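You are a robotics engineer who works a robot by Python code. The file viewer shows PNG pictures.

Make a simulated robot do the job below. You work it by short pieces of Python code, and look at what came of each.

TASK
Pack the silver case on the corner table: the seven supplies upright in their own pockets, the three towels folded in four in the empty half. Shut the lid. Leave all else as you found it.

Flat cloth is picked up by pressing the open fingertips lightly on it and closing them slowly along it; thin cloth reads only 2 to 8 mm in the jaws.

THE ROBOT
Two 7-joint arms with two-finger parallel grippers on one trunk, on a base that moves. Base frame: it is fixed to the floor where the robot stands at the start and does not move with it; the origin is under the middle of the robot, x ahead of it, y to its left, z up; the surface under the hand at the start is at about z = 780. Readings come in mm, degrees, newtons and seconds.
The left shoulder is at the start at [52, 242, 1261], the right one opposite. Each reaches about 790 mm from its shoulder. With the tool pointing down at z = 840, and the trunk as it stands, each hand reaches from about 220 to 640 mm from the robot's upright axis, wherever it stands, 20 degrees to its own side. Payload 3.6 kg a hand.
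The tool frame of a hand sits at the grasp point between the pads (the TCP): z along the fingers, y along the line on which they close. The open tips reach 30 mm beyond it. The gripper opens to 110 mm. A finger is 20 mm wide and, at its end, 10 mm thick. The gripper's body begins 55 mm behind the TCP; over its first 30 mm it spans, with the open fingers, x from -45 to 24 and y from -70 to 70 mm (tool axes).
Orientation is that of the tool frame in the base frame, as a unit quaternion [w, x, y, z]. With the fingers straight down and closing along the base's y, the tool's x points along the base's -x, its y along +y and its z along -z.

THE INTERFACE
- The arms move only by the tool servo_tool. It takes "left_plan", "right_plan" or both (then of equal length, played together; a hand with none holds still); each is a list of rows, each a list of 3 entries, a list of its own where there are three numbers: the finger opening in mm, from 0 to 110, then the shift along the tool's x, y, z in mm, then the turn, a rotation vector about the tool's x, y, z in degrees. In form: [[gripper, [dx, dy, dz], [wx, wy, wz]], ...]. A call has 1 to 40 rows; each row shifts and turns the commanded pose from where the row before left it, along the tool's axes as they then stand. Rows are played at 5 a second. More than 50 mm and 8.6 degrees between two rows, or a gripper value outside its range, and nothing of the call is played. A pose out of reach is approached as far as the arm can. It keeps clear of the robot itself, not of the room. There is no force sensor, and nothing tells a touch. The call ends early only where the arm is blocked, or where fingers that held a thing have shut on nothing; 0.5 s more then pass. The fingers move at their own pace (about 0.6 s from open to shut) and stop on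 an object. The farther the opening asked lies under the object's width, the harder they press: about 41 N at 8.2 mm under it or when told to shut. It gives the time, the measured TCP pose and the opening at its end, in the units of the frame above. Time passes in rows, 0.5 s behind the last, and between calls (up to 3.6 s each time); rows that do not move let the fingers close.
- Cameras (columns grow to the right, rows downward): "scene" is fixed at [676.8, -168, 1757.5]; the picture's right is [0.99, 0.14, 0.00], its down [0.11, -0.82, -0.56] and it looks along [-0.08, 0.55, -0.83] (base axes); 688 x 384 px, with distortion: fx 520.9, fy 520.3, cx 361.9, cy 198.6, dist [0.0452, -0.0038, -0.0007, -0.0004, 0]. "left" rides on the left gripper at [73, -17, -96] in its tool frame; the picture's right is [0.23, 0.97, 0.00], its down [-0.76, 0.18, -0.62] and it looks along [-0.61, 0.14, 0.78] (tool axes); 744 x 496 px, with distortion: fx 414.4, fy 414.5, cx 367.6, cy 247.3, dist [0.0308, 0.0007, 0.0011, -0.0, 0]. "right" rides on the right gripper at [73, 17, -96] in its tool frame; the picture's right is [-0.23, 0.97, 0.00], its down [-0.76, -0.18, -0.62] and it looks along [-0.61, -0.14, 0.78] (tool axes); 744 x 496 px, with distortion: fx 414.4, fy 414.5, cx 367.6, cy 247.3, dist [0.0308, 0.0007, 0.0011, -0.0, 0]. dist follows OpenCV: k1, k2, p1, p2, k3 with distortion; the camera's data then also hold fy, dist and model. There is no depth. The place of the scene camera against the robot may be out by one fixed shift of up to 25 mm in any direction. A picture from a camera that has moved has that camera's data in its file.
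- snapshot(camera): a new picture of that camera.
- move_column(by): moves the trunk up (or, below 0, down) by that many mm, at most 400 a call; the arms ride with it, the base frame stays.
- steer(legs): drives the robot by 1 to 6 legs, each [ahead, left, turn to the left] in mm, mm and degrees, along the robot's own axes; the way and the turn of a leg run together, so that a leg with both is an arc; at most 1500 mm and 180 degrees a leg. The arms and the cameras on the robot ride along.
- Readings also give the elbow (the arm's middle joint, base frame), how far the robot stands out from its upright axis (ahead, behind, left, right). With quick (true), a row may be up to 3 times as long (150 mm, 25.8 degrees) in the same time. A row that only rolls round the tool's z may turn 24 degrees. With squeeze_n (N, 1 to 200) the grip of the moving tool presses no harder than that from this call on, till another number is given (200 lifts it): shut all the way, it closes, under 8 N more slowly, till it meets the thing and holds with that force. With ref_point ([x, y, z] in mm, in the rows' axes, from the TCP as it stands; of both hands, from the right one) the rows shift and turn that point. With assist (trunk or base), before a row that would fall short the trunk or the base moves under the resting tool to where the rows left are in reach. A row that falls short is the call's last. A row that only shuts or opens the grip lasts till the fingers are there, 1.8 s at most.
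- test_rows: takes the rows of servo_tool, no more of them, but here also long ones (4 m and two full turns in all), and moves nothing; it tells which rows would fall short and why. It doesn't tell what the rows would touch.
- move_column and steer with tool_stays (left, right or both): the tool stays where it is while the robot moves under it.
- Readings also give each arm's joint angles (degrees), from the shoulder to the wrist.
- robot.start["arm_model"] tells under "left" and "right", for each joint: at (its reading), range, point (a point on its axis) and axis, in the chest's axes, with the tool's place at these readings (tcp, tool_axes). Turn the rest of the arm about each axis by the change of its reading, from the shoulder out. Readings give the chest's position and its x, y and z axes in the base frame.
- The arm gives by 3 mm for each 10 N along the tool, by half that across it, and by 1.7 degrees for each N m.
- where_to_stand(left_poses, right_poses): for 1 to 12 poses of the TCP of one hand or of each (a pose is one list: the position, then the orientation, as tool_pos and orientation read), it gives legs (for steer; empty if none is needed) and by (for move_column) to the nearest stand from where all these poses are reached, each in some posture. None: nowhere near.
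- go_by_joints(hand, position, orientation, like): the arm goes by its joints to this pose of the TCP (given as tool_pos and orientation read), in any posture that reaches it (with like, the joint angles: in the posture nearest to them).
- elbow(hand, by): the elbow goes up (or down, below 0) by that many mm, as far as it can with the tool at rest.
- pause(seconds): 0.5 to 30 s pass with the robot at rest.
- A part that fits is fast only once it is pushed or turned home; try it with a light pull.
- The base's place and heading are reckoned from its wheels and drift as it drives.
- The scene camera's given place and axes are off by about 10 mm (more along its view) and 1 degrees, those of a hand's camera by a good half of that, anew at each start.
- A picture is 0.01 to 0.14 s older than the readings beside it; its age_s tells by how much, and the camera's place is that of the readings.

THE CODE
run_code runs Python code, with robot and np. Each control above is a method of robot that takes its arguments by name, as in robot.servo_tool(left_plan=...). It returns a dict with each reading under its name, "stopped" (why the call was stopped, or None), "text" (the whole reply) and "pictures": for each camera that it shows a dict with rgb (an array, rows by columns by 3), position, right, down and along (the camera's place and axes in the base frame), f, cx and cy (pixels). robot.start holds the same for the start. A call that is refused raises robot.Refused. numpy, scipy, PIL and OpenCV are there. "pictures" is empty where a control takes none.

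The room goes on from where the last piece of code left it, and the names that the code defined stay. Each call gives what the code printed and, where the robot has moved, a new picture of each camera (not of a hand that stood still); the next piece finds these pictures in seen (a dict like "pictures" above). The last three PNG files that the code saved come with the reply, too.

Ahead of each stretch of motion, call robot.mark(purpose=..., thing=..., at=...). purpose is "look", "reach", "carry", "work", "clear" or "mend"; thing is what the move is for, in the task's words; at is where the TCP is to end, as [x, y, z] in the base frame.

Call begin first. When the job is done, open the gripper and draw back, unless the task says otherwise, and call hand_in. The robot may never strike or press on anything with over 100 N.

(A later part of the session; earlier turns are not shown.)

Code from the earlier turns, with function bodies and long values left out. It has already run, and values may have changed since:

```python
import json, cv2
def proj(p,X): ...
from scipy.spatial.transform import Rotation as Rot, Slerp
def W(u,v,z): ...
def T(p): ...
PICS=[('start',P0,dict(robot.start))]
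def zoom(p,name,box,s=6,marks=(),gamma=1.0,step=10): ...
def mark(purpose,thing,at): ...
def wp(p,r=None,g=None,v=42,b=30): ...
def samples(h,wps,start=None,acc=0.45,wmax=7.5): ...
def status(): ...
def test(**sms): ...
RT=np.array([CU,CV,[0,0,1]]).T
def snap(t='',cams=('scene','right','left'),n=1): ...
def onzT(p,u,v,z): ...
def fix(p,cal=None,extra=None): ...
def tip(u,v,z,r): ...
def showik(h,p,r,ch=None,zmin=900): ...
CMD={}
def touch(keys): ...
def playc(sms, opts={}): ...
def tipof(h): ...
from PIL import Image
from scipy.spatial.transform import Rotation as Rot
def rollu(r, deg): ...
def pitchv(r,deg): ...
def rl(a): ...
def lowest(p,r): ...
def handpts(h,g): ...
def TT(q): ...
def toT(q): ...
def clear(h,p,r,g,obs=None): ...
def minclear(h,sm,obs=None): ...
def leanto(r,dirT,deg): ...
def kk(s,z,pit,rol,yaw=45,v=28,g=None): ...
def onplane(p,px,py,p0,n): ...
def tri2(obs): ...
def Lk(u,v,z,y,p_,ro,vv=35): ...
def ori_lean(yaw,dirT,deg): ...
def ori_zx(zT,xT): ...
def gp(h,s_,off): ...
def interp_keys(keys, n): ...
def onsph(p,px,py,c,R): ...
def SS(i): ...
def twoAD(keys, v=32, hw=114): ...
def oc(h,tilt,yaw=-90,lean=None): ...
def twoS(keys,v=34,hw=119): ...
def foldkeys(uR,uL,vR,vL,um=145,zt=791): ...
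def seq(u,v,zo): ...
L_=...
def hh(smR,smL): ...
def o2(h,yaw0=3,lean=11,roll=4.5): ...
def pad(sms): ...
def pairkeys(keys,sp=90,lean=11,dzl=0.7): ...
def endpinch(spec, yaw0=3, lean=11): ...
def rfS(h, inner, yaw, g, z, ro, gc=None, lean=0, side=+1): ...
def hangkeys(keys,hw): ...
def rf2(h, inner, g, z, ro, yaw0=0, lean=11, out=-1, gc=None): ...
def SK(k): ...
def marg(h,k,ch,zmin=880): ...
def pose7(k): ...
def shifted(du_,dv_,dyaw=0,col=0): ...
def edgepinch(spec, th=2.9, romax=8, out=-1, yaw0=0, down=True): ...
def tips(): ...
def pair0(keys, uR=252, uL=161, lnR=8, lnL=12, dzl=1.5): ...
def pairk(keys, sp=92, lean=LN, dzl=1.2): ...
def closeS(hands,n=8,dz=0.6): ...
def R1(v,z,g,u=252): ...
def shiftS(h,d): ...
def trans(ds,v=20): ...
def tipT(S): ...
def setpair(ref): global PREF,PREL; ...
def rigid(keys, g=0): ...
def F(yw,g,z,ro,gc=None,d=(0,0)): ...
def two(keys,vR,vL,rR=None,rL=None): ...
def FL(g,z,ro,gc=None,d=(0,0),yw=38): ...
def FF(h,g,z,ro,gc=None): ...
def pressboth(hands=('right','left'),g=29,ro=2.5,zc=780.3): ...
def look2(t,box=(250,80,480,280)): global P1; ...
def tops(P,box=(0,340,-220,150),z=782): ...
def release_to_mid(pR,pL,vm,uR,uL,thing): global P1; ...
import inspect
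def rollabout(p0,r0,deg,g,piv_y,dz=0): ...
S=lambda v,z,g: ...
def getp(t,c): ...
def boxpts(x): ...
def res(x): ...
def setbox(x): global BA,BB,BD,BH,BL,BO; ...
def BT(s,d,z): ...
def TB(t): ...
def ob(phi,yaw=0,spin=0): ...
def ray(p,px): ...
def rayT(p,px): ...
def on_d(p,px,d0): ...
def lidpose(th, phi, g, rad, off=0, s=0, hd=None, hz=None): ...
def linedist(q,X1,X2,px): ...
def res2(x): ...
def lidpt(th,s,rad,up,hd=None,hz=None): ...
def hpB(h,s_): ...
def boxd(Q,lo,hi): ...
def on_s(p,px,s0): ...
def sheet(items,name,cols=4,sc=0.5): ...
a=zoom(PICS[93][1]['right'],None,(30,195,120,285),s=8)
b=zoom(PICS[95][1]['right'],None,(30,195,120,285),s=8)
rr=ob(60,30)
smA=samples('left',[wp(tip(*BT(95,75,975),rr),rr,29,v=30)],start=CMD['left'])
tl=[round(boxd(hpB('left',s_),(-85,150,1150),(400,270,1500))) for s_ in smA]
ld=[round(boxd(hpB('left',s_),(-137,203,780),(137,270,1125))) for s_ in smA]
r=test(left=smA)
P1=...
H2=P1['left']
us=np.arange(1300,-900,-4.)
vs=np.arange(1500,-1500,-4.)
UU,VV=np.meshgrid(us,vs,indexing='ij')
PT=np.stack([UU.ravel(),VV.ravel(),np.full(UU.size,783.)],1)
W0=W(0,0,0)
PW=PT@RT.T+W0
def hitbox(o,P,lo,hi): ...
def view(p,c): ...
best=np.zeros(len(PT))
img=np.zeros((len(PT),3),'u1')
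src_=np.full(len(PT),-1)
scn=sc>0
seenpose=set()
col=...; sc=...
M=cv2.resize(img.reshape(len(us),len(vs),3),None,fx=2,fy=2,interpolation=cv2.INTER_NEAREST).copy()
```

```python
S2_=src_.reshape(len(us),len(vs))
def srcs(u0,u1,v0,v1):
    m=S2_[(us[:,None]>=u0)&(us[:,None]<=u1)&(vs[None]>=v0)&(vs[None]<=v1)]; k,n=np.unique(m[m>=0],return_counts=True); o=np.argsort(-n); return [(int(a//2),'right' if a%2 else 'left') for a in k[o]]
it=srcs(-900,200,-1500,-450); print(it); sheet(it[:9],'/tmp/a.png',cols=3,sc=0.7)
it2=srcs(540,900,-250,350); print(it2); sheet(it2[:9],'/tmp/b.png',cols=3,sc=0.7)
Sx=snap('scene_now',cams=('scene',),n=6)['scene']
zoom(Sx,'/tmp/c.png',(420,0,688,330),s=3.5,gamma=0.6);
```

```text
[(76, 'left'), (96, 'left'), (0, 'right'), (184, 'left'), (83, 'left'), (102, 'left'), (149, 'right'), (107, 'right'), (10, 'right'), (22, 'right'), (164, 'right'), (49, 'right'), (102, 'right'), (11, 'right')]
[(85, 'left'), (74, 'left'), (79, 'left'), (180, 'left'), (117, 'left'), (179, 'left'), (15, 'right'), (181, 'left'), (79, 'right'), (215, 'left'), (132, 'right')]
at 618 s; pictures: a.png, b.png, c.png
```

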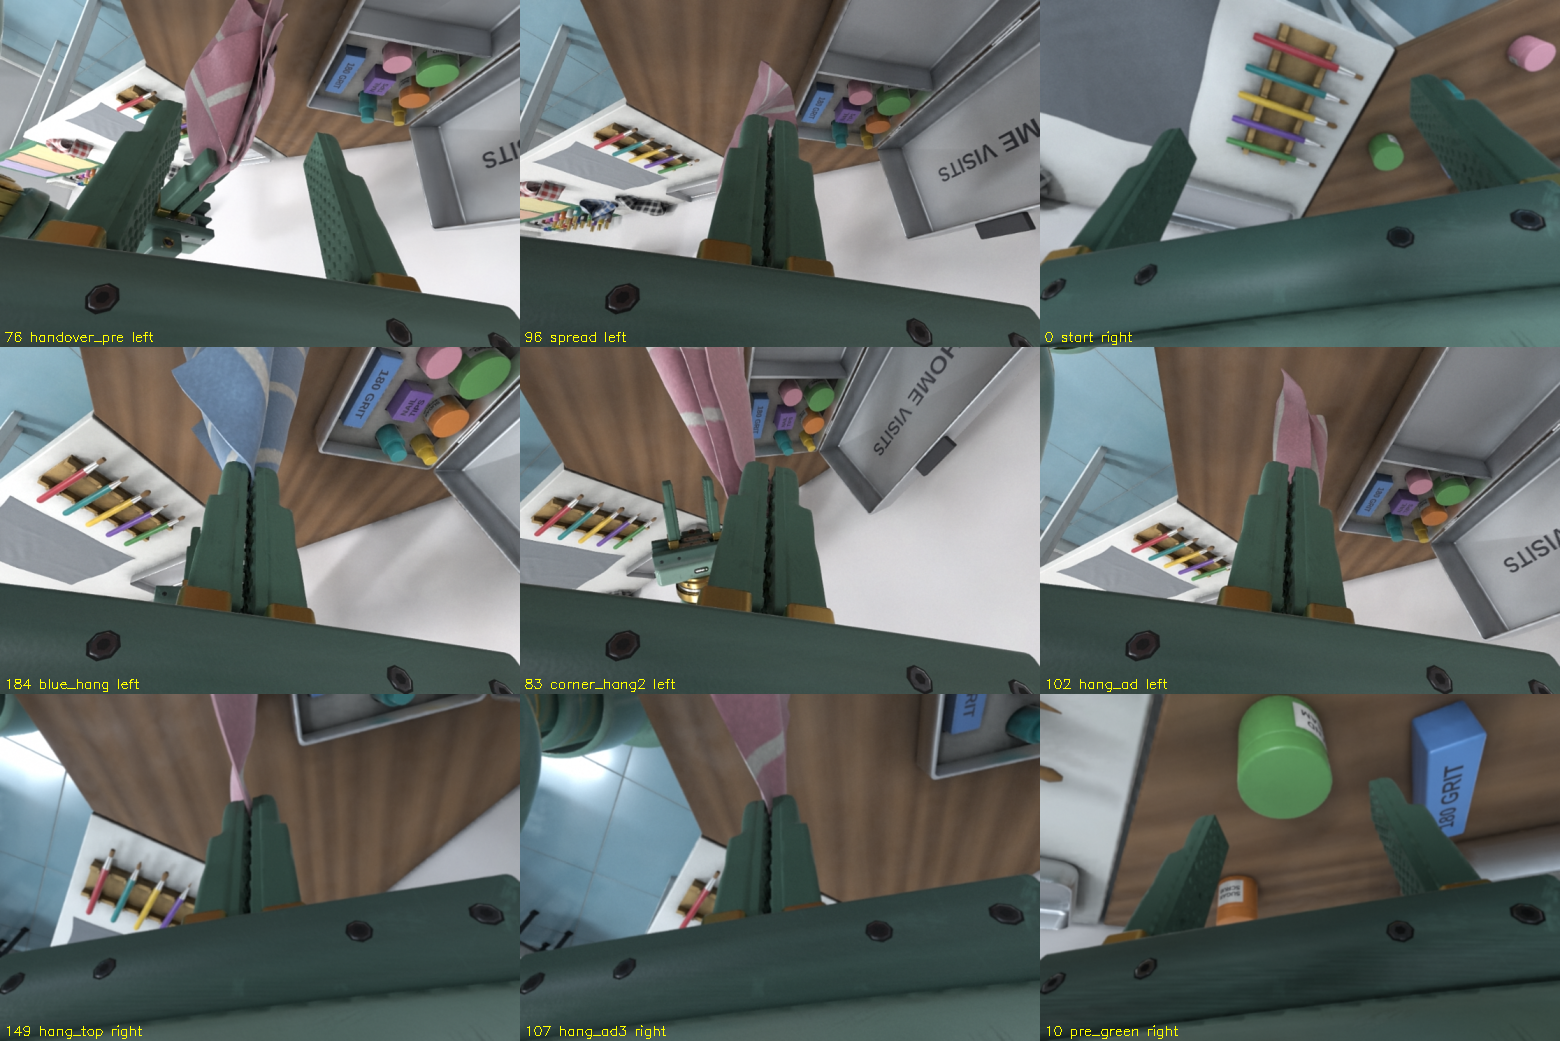

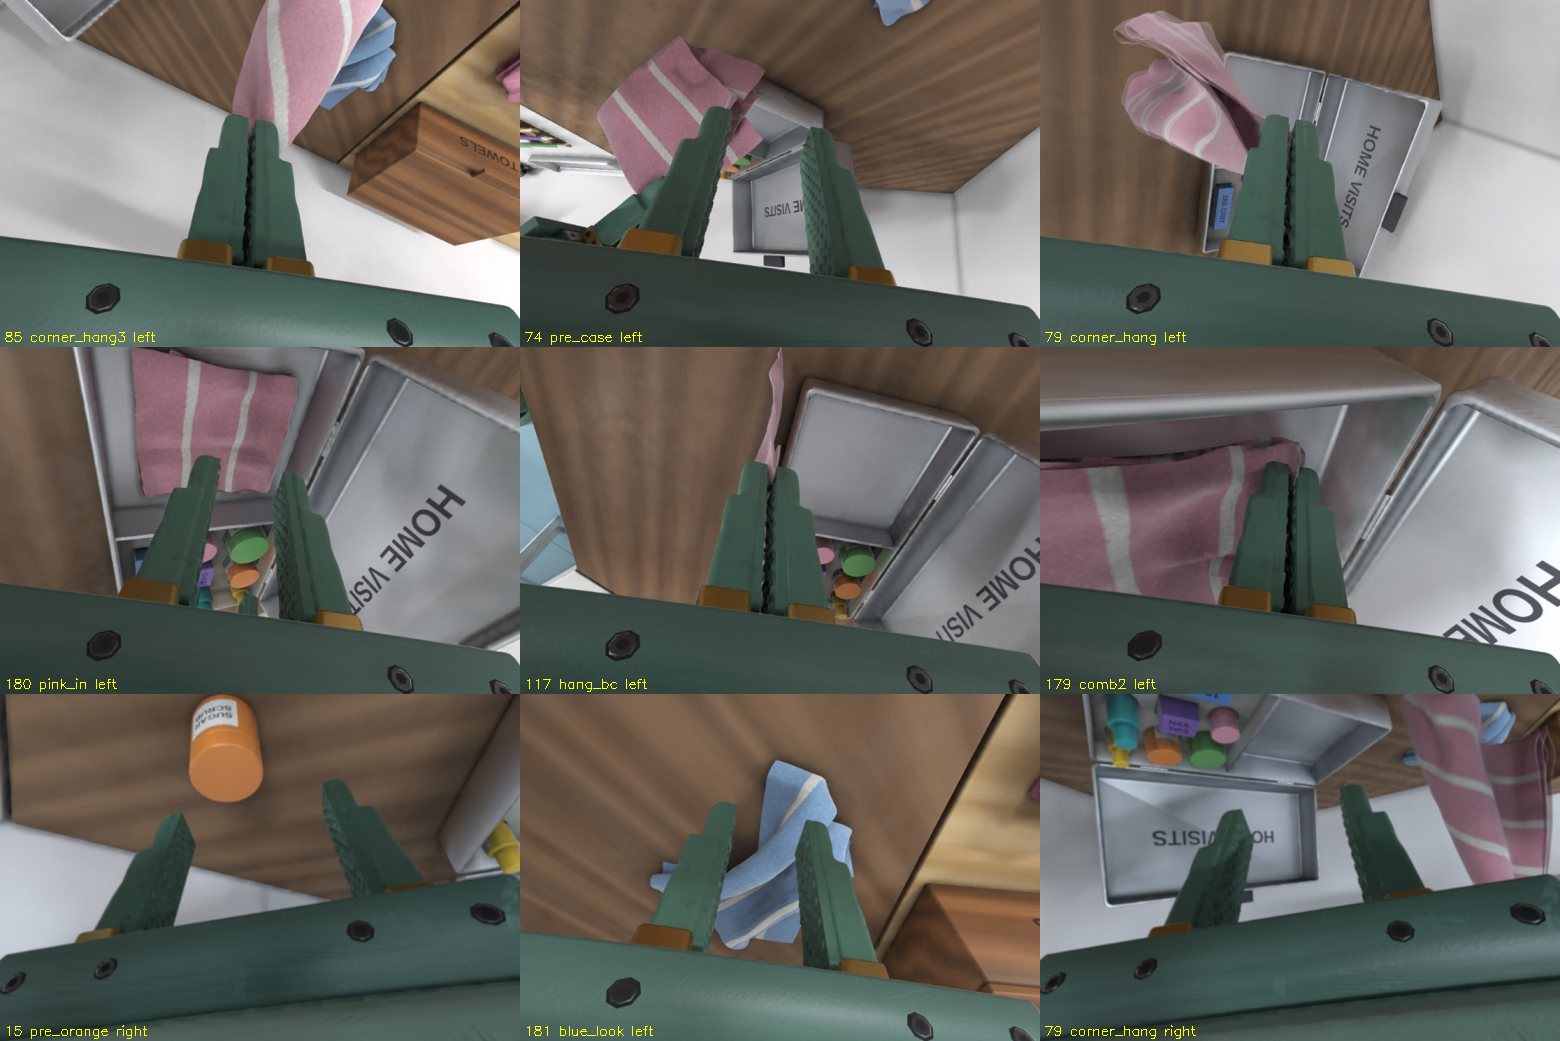

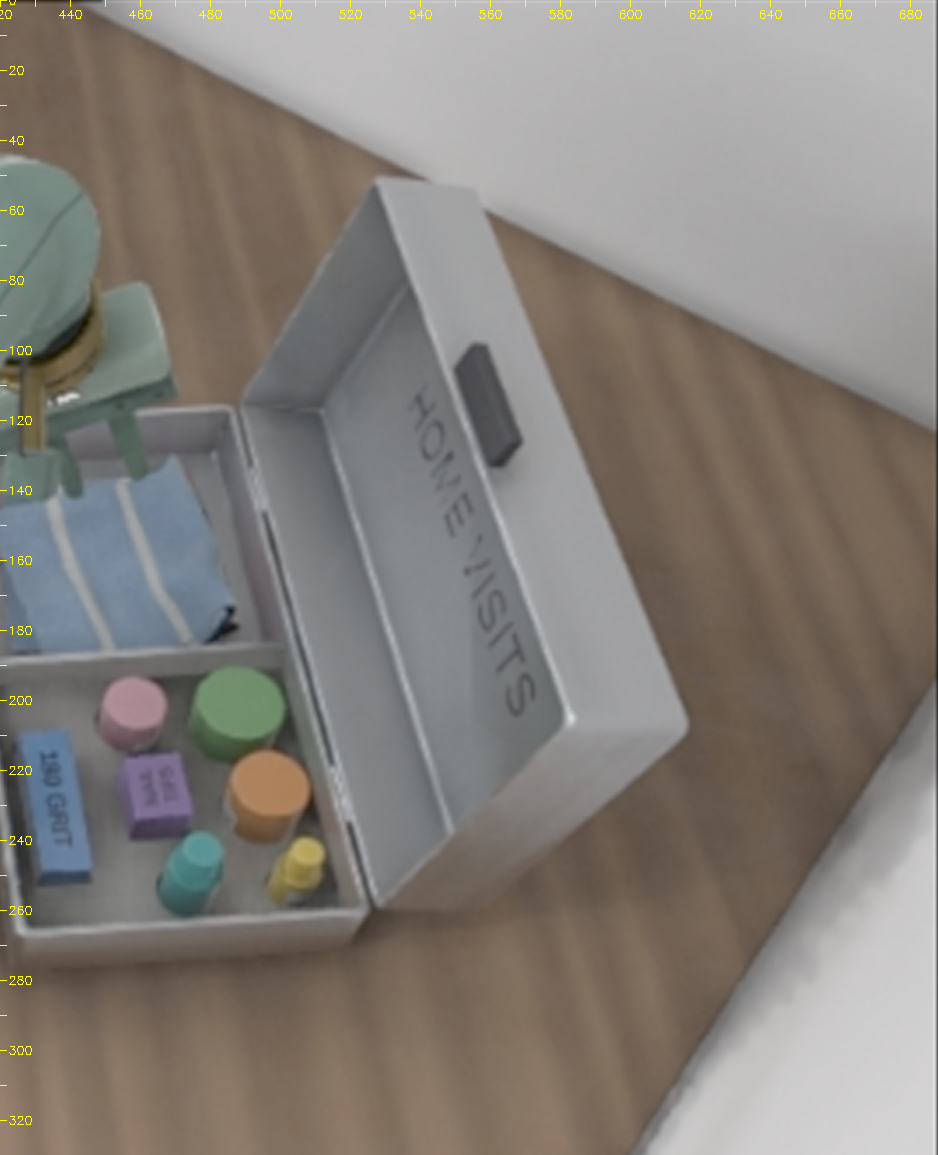

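```python
def avgpics(idx,c):
    p=dict(PICS[idx[0]][1][c]); p['rgb']=np.mean([PICS[i][1][c]['rgb'] for i in idx],0).astype('u1'); return p
p96=avgpics([96],'left')
zoom(p96,'/tmp/a.png',(0,130,320,345),s=4.6)
zoom(PICS[184][1]['left'],'/tmp/b.png',(0,80,320,370),s=4.2)
zoom(PICS[76][1]['left'],'/tmp/c.png',(0,0,300,340),s=3.6)
for px in((2,212),(2,240),(28,216),(175,298),(68,338),(100,318)): print(px,np.round(onzT(PICS[184][1]['left'],*px,782)))
for px in((252,0),(212,205),(0,162),(160,208)): print('s',px,np.round(onzT(PICS[0][1]['right'],*px,782)))
```

```text
(2, 212) [-168. -462.  782.]
(2, 240) [-189. -521.  782.]
(28, 216) [-142. -465.  782.]
(175, 298) [   8. -649.  782.]
(68, 338) [-193. -818.  782.]
(100, 318) [-122. -733.  782.]
s (252, 0) [-156. -481.  782.]
s (212, 205) [  17. -658.  782.]
s (0, 162) [-130. -847.  782.]
s (160, 208) [  -5. -722.  782.]
at 618 s; pictures: a.png, b.png, c.png
```

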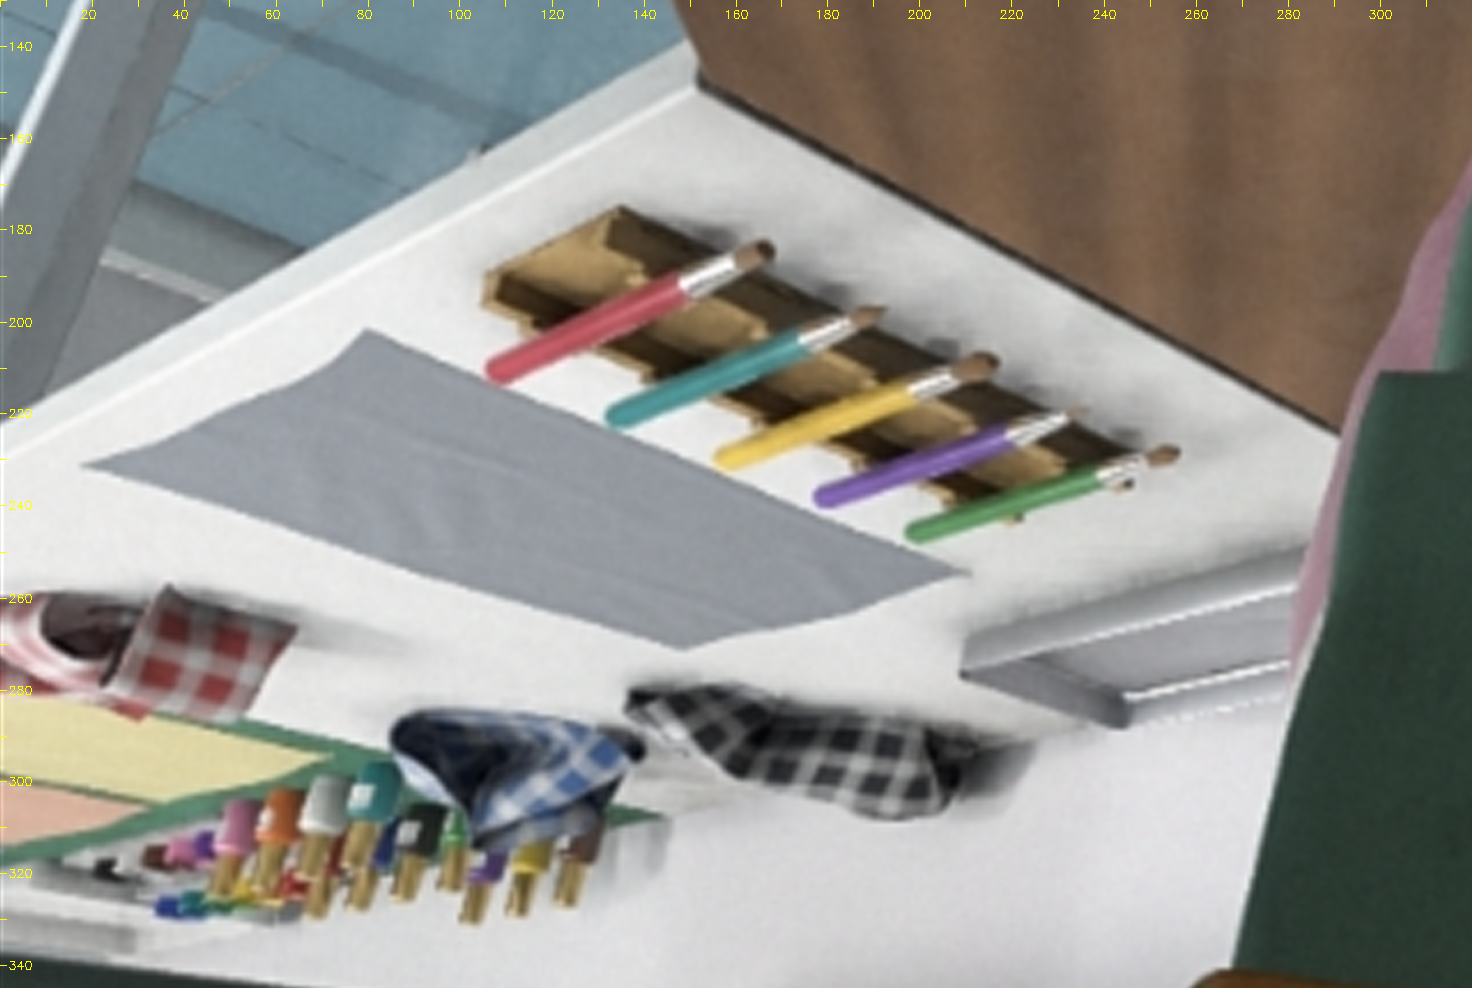

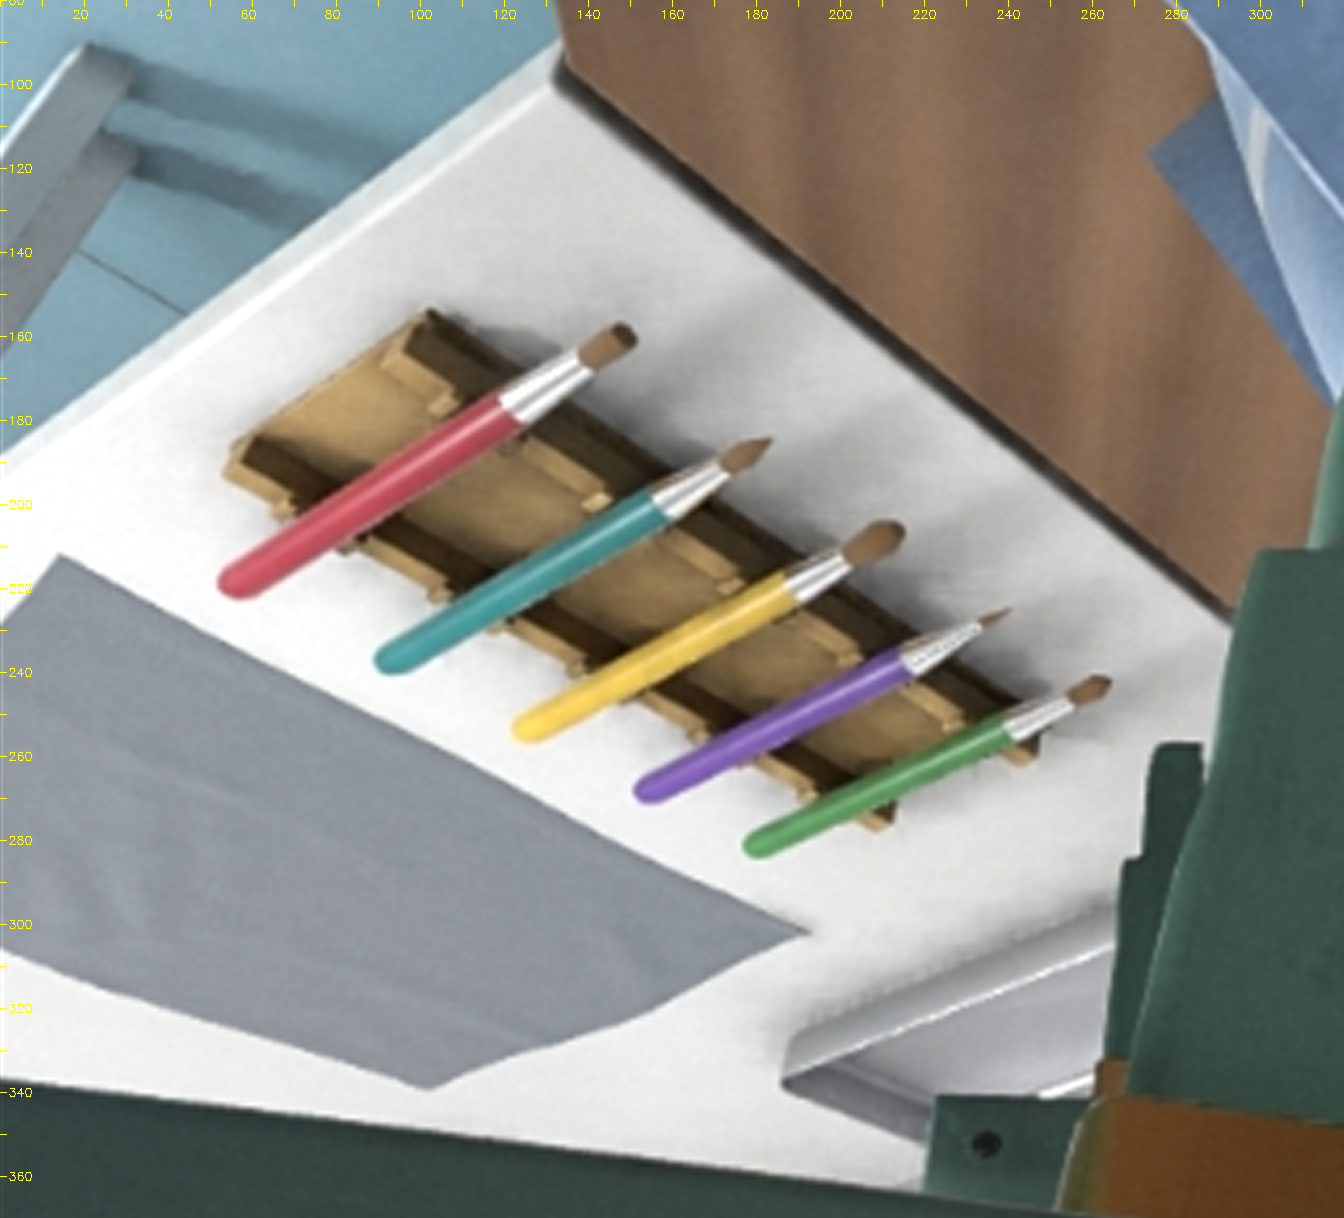

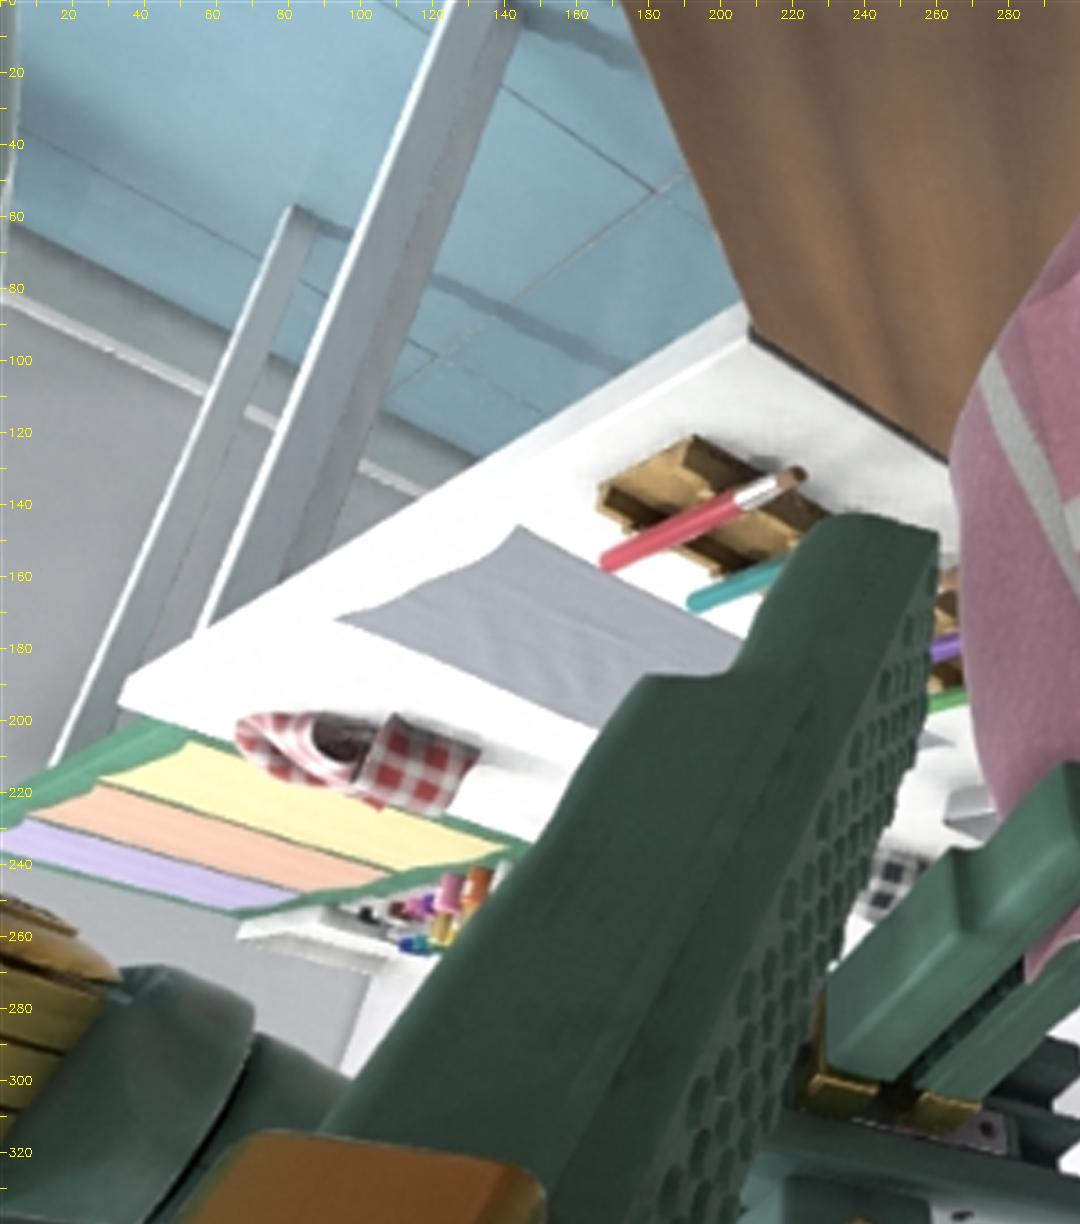

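```python
import matplotlib.path as mpath
poly=mpath.Path([(10,-268),(10,262),(440,693),(1060,70),(380,-620)])
def outfrac(p,c):
    q=fix(p); xs,ys=np.meshgrid(np.linspace(10,734,14),np.linspace(5,320,7)); a=(xs.ravel()-q['cx'])/q['f']; b=(ys.ravel()-q['cy'])/q['f']
    d=(a[:,None]*q['right']+b[:,None]*q['down']+q['along'])@RT; o=T(np.array(q['position']))
    t=np.where(d[:,2]<-1e-3,(782-o[2])/np.minimum(d[:,2],-1e-3),1e5); P=o+t[:,None]*d
    return (~poly.contains_points(P[:,:2])&((P[:,0]<100)|(np.abs(P[:,1])>500))&(P[:,0]<350)).mean()
seenpose=set(); L_=[]
for i,(t,PP,s_) in enumerate(PICS):
    for c in('left','right'):
        if c not in PP: continue
        key=(c,)+tuple(np.round(np.array(PP[c]['position'])/60))+tuple(np.round(np.array(PP[c]['along'])*4))
        if key in seenpose: continue
        seenpose.add(key); L_.append((outfrac(PP[c],c),i,c))
L_.sort(reverse=True); print([(round(a,2),i,c) for a,i,c in L_[:48]])
it=[(i,c) for a,i,c in L_ if i<216 and i>3][:40]
sheet(it[:20],'/tmp/a.png',cols=4,sc=0.52); sheet(it[20:40],'/tmp/b.png',cols=4,sc=0.52)
```

```text
Traceback (most recent call last):
  File "code331", line 1, in <module>
    import matplotlib.path as mpath
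ModuleNotFoundError: No module named 'matplotlib'
at 618 s; pictures: none, as the robot has not moved
```

```python
POLY=np.array([(10,-268),(10,262),(440,693),(1060,70),(380,-620)],np.float32)
def outfrac(p,c):
    q=fix(p); xs,ys=np.meshgrid(np.linspace(10,734,14),np.linspace(5,320,7)); a=(xs.ravel()-q['cx'])/q['f']; b=(ys.ravel()-q['cy'])/q['f']
    d=(a[:,None]*q['right']+b[:,None]*q['down']+q['along'])@RT; o=T(np.array(q['position']))
    t=np.where(d[:,2]<-1e-3,(782-o[2])/np.minimum(d[:,2],-1e-3),1e5); P=o+t[:,None]*d
    ins=np.array([cv2.pointPolygonTest(POLY,(float(x[0]),float(x[1])),False)>0 for x in P])
    return (~ins&(P[:,0]<350)).mean()
seenpose=set(); L_=[]
for i,(t,PP,s_) in enumerate(PICS):
    for c in('left','right'):
        if c not in PP: continue
        key=(c,)+tuple(np.round(np.array(PP[c]['position'])/60))+tuple(np.round(np.array(PP[c]['along'])*4))
        if key in seenpose: continue
        seenpose.add(key); L_.append((outfrac(PP[c],c),i,c))
L_.sort(reverse=True); print([(round(float(a),2),i,c) for a,i,c in L_[:48]])
it=[(i,c) for a,i,c in L_ if i<216 and i>3][:40]
sheet(it[:20],'/tmp/a.png',cols=4,sc=0.52); sheet(it[20:40],'/tmp/b.png',cols=4,sc=0.52)
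```

```text
[(0.9, 3, 'left'), (0.83, 43, 'left'), (0.83, 21, 'left'), (0.71, 2, 'left'), (0.66, 223, 'left'), (0.65, 0, 'right'), (0.55, 1, 'left'), (0.5, 0, 'left'), (0.48, 44, 'left'), (0.47, 222, 'left'), (0.45, 218, 'left'), (0.43, 94, 'right'), (0.43, 93, 'right'), (0.42, 148, 'right'), (0.41, 102, 'right'), (0.39, 76, 'left'), (0.37, 77, 'left'), (0.37, 46, 'left'), (0.36, 200, 'right'), (0.36, 171, 'right'), (0.36, 150, 'right'), (0.36, 135, 'right'), (0.36, 135, 'left'), (0.36, 50, 'right'), (0.33, 138, 'right'), (0.33, 47, 'left'), (0.32, 184, 'left'), (0.32, 164, 'right'), (0.31, 81, 'right'), (0.3, 102, 'left'), (0.3, 83, 'right'), (0.29, 186, 'right'), (0.29, 171, 'left'), (0.29, 150, 'left'), (0.29, 149, 'right'), (0.29, 118, 'left'), (0.29, 96, 'left'), (0.29, 50, 'left'), (0.27, 67, 'right'), (0.26, 219, 'left'), (0.26, 49, 'right'), (0.24, 146, 'right'), (0.24, 140, 'right'), (0.24, 139, 'right'), (0.24, 96, 'right'), (0.24, 92, 'right'), (0.22, 11, 'right'), (0.22, 10, 'right')]
at 618 s; pictures: a.png, b.png
```

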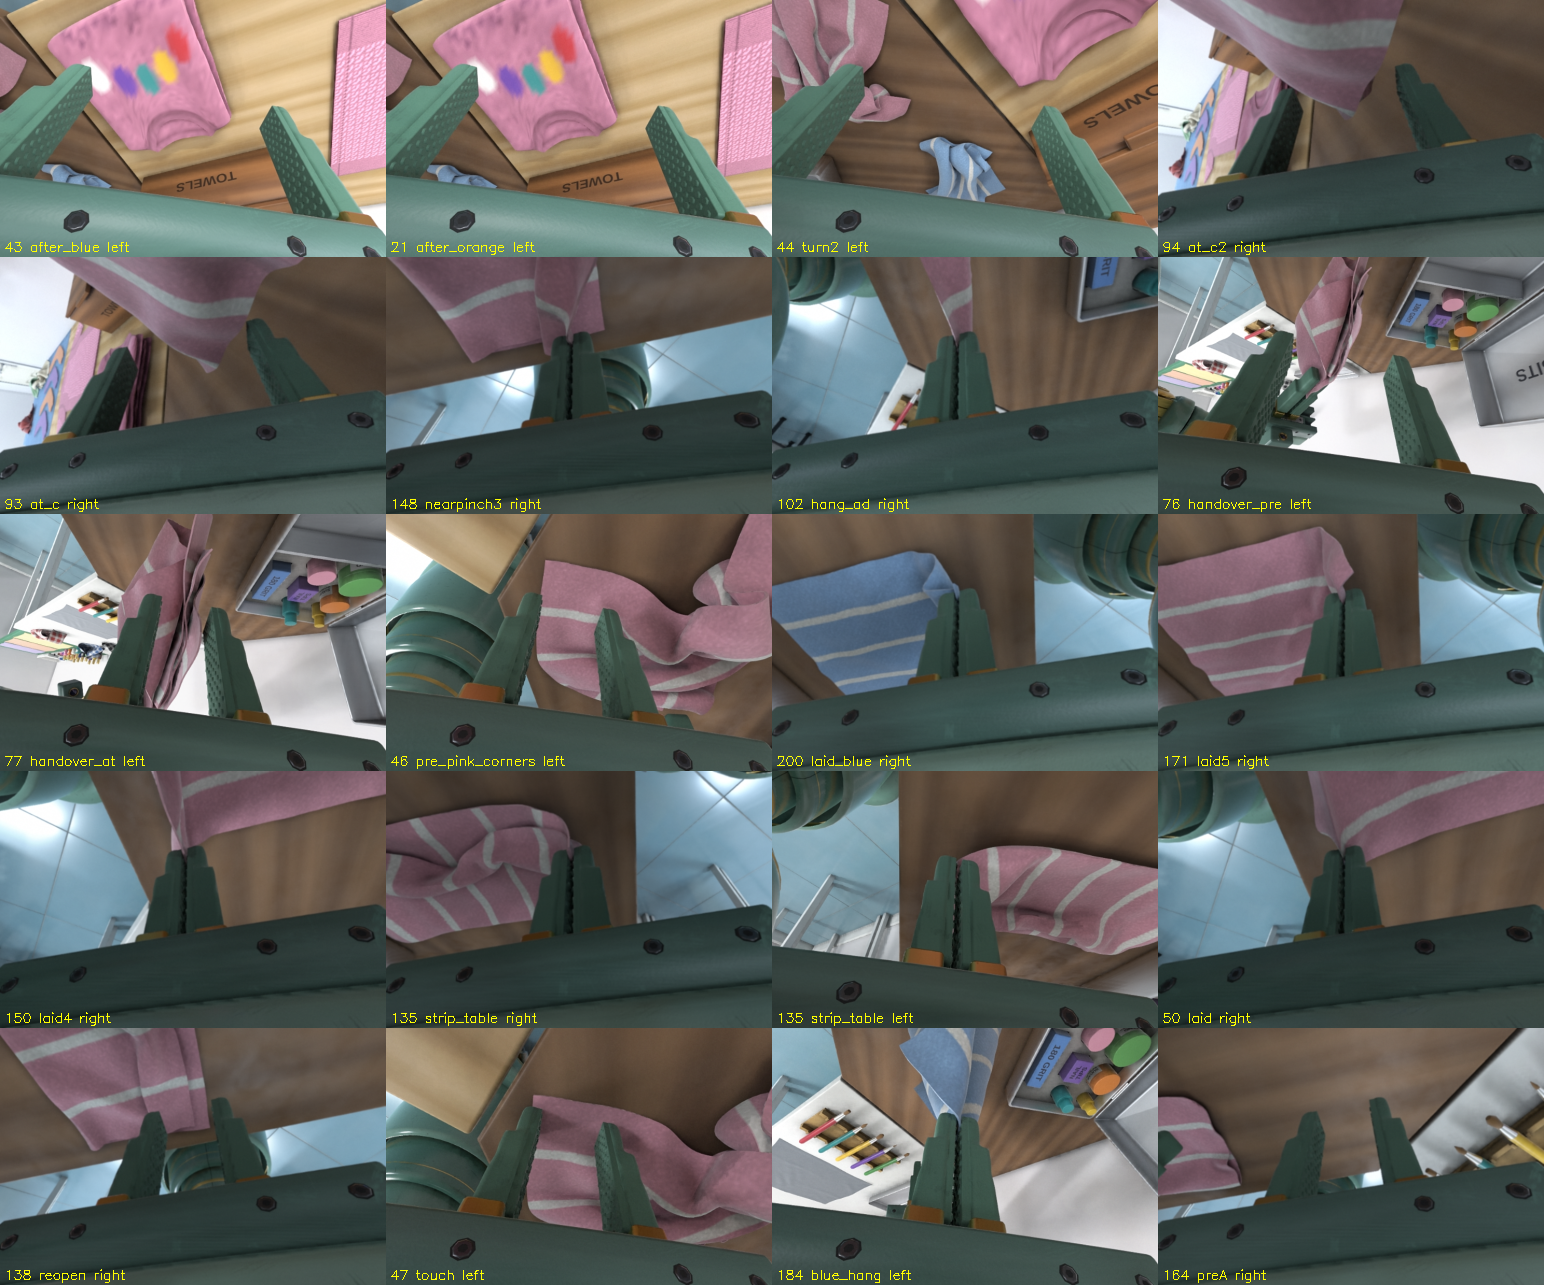

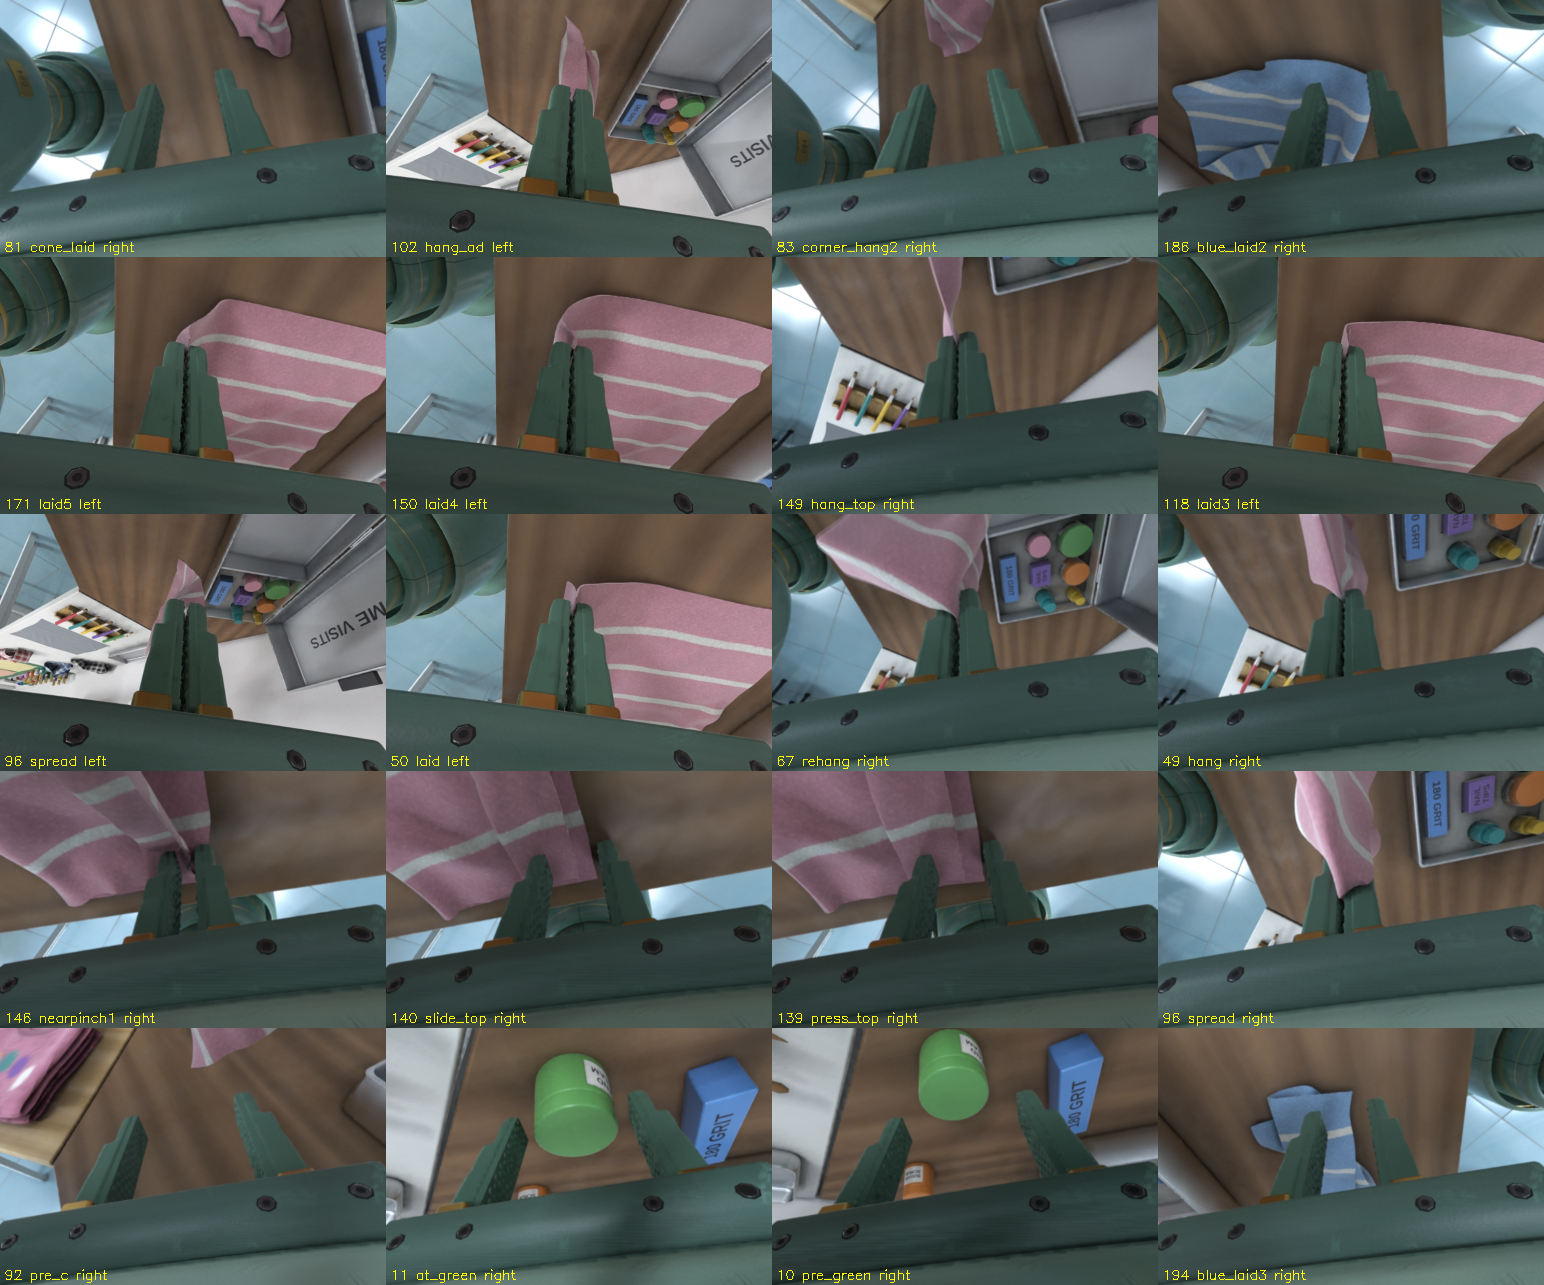

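```python
def osv(az,el,spin=0):
    a,e=np.radians(az),np.radians(el); z=np.array([np.cos(e)*np.cos(a),np.cos(e)*np.sin(a),np.sin(e)]); x=np.array([-np.sin(e)*np.cos(a),-np.sin(e)*np.sin(a),np.cos(e)])
    return Rot.from_matrix(RT@np.stack([x,np.cross(z,x),z],1))*Rot.from_euler('z',spin,degrees=True)
def campose(h,p,r):
    s=-1 if h=='left' else 1
    return dict(position=p+r.apply([73,17*s,-96]),right=r.apply([-0.23*s,0.97,0]),down=r.apply([-0.76,-0.18*s,-0.62]),along=r.apply([-0.61,-0.14*s,0.78]),f=414.4,fy=414.4,cx=367.6,cy=247.3,dist=[0.03,0,0,0,0])
rA=Rot.from_matrix(RT)*Rot.from_rotvec(np.radians(-22)*np.array([np.cos(np.radians(75)),np.sin(np.radians(75)),0]))*Rot.from_matrix(RT).inv()*ob(66,30)
for rr in(rA,):
    print('z',np.round(RT.T@rr.apply([0,0,1]),2))
rA=Rot.from_matrix(RT)*Rot.from_rotvec(np.radians(22)*np.array([np.cos(np.radians(75)),np.sin(np.radians(75)),0]))*Rot.from_matrix(RT).inv()*ob(66,30)
print('z',np.round(RT.T@rA.apply([0,0,1]),2))
pA=tip(*BT(120,20,1010),rA)
cp=campose('left',pA,rA); print(np.round(TB(T(cp['position']))),np.round(proj(cp,[W(*BT(130,7,790)),W(*BT(60,7,790)),W(*BT(130,100,790))])))
rB=osv(160,3); pB=tip(-410,740,1270,rB)
sm1=samples('left',[wp(pA,rA,20,v=35)],start=CMD['left']); sm2=samples('left',[wp(pB,rB,0,v=42)],start=sm1[-1])
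print(len(sm1),len(sm2),test(left=sm1+sm2)['text'][:500]); showik('left',pB,rB)
```

```text
z [ 0.4  0.3 -0.8]
z [-0.2  0.5 -0.8]
[ 110.  -51. 1138.] [[233. 116.]
 [190. 195.]
 [328. 176.]]
21 rows; test: left hand would fall short: row 9, 10, 11, 12, 13, 14, 15, 16, 17, 18, 19, 20 (row 9: joint 1, 6 at its end (1 is at the shoulder); short by 20.0 mm and 3.0 degrees; another posture of the arm reaches the last pose; with assist the robot looks for a place from which the rows are in reach)
6 15 left hand would fall short: row 9, 10, 11, 12, 13, 14, 15, 16, 17, 18, 19, 20 (row 9: joint 1, 6 at its end (1 is at the shoulder); short by 20.0 mm and 3.0 degrees; another posture of the arm reaches the last pose; with assist the robot looks for a place from which the rows are in reach)
left [-382.  730. 1268.] d 493
   J2<90 J6+ phi 130 170 best 170 [ -5.  70. 100.  82.  84. 101.  -2.] 47 elbow [-228.  504. 1019.]
   J2<90 J6- phi 130 170 best 170 [  -5.   70.  100.   82.  -34. -101. -120.] 47 elbow [-228.  504. 1019.]
   J2>90 J6+ phi 30 160 best 140 [129. 117. -61.  82.  95. 124.  -3.] 30 elbow [-309.  488. 1055.]
   J2>90 J6- phi 30 160 best 140 [ 129.  117.  -61.   82.    1. -124.  -96.] 30 elbow [-309.  488. 1055.]
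at 618 s; pictures: scene
```

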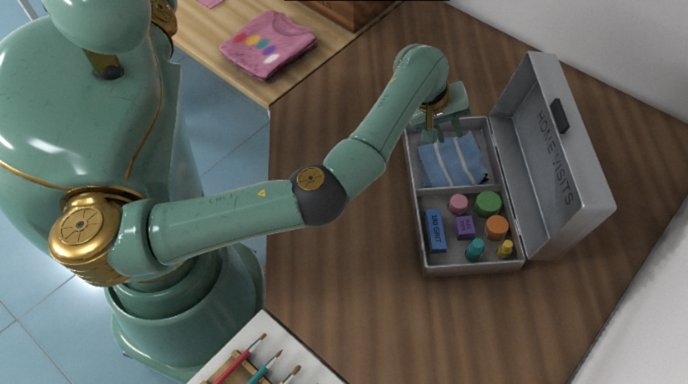

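```python
pA=tip(*BT(125,70,1000),rA)
cp=campose('left',pA,rA); print(np.round(TB(T(cp['position']))),np.round(proj(cp,[W(*BT(130,7,790)),W(*BT(60,7,790)),W(*BT(130,100,790))])))
sm1=samples('left',[wp(pA,rA,20,v=35)],start=CMD['left']); print(test(left=sm1)['text'][:300])
print(robot.start['arm_model']['left'] if False else [ (j['range']) for j in robot.start['arm_model']['left']['joints']] if 'joints' in robot.start['arm_model']['left'] else robot.start['arm_model']['left'].keys())
for (u,v,z,az,el,mid) in((-500,830,1220,145,0,(-130,900,1130,105,-25)),(-560,780,1220,155,0,(-150,900,1130,110,-25)),(-420,880,1200,135,0,(-120,900,1120,100,-25)),(-620,700,1250,165,0,(-200,880,1150,115,-20))):
    rB=osv(az,el); pB=tip(u,v,z,rB); rM=osv(mid[3],mid[4],0); pM=tip(*mid[:3],rM)
    rM=Slerp([0,1],Rot.concatenate([rA,osv(mid[3],mid[4])]))(0.8); pM=tip(*mid[:3],rM)
    sm2=samples('left',[wp(pM,rM,10,v=42,b=120),wp(pB,rB,0,v=42)],start=sm1[-1])
    print((u,v,z,az),len(sm2),np.round(TB(mid[:3])),test(left=sm1+sm2)['text'][:330])
```

```text
[ 115.   -1. 1128.] [[164.  81.]
 [117. 170.]
 [281. 153.]]
6 rows; test: every row is in reach
every row is in reach
dict_keys(['at', 'range', 'point', 'axis', 'slides', 'tcp', 'tool_axes'])
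24 rows; test: every row is in reach
(-500, 830, 1220, 145) 18 [ 388.    9. 1130.] every row is in reach
25 rows; test: every row is in reach
(-560, 780, 1220, 155) 19 [ 402.   -5. 1130.] every row is in reach
22 rows; test: every row is in reach
(-420, 880, 1200, 135) 16 [ 381.   17. 1120.] every row is in reach
27 rows; test: every row is in reach
(-620, 700, 1250, 165) 21 [ 424.  -54. 1150.] every row is in reach
at 618 s; pictures: scene
```

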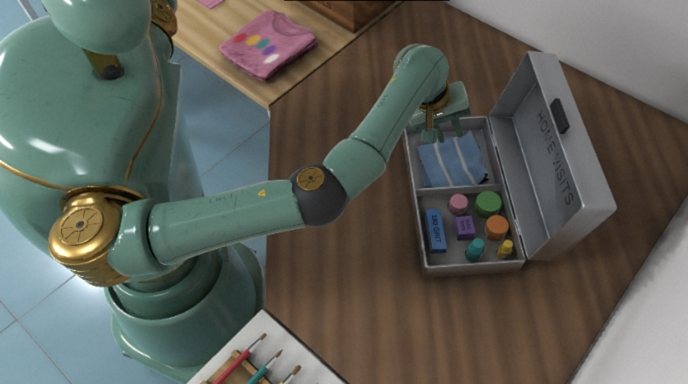

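```python
mark('look','third towel',pA)
playc({'left':sm1}); P1=snap('box_corner',cams=('left',),n=2); Image.fromarray(P1['left']['rgb']).save('/tmp/a.png')
```

```text
left 6 rows; err [-0.1  0.2 -0.3] 0.25 open 20.7
at 620 s; pictures: scene, left, a.png
```

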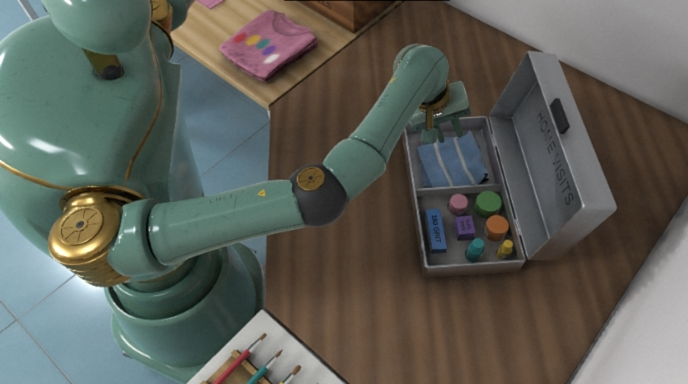

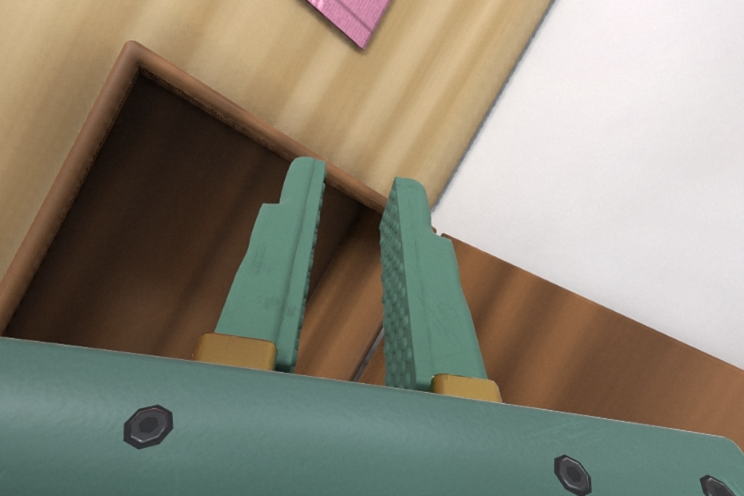

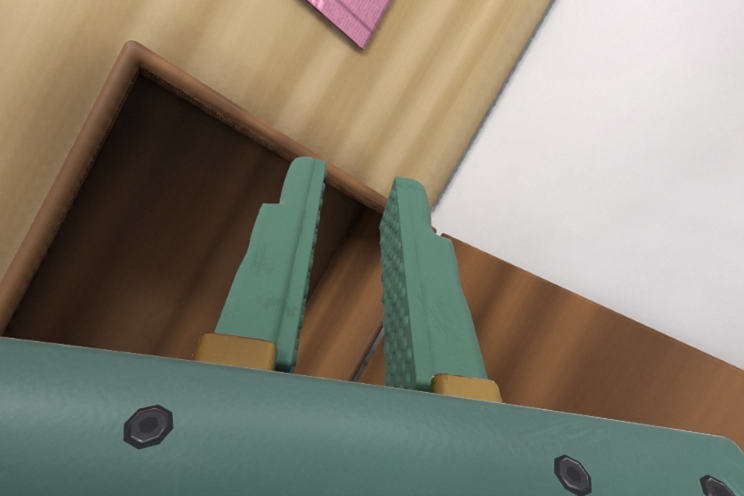

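```python
rB=osv(155,0); pB=tip(-560,780,1220,rB)
rM=Slerp([0,1],Rot.concatenate([rA,osv(110,-25)]))(0.8); pM=tip(-150,890,1130,rM)
sm2=samples('left',[wp(pM,rM,10,v=42,b=120),wp(pB,rB,0,v=42)],start=CMD['left'])
tl=[round(boxd(hpB('left',s_),(-85,130,1150),(500,270,1600))) for s_ in sm2]; print(tl)
r=test(left=sm2); print(r['text'][:200])
if 'every row' in r['text'] and min(tl)>30:
    mark('look','third towel',pB); playc({'left':sm2}); status(); P1=snap('survey_L',cams=('left',),n=4)
    zoom(P1['left'],'/tmp/a.png',(0,0,744,420),s=2,step=50)
```

```text
[20, 21, 31, 44, 56, 69, 89, 113, 137, 163, 193, 223, 254, 281, 309, 338, 361, 376, 382]
19 rows; test: every row is in reach
every row is in reach
at 620 s; pictures: scene
```

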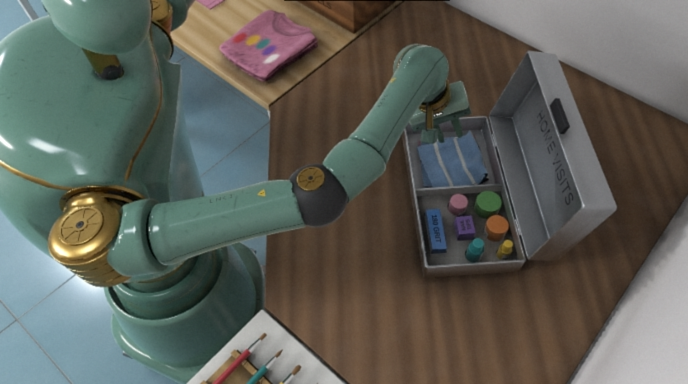

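```python
mark('look','third towel',pB); playc({'left':sm2}); status(); P1=snap('survey_L',cams=('left',),n=4)
zoom(P1['left'],'/tmp/a.png',(0,0,744,420),s=2,step=50);
```

```text
left 19 rows; err [ 0.6 -0.1  1.2] 0.04 open 0.0
right [388.5   3.6 968. ] yaw/pitch/roll [ 90.1   5.2 -22.1] open 26.1 q [ 110.   -0.  -90.   55. -129.   92.  120.] elb [ 139. -240. 1123.]
left [-532.2  767.2 1221.2] yaw/pitch/roll [-25. -90.   0.] open 0.0 q [ 78. 144. -80.  68.  50. -95. -64.] elb [-403.  401. 1199.]
chest [-198.2  -40.1 1095.5] t 623.8
at 624 s; pictures: scene, left, a.png
```

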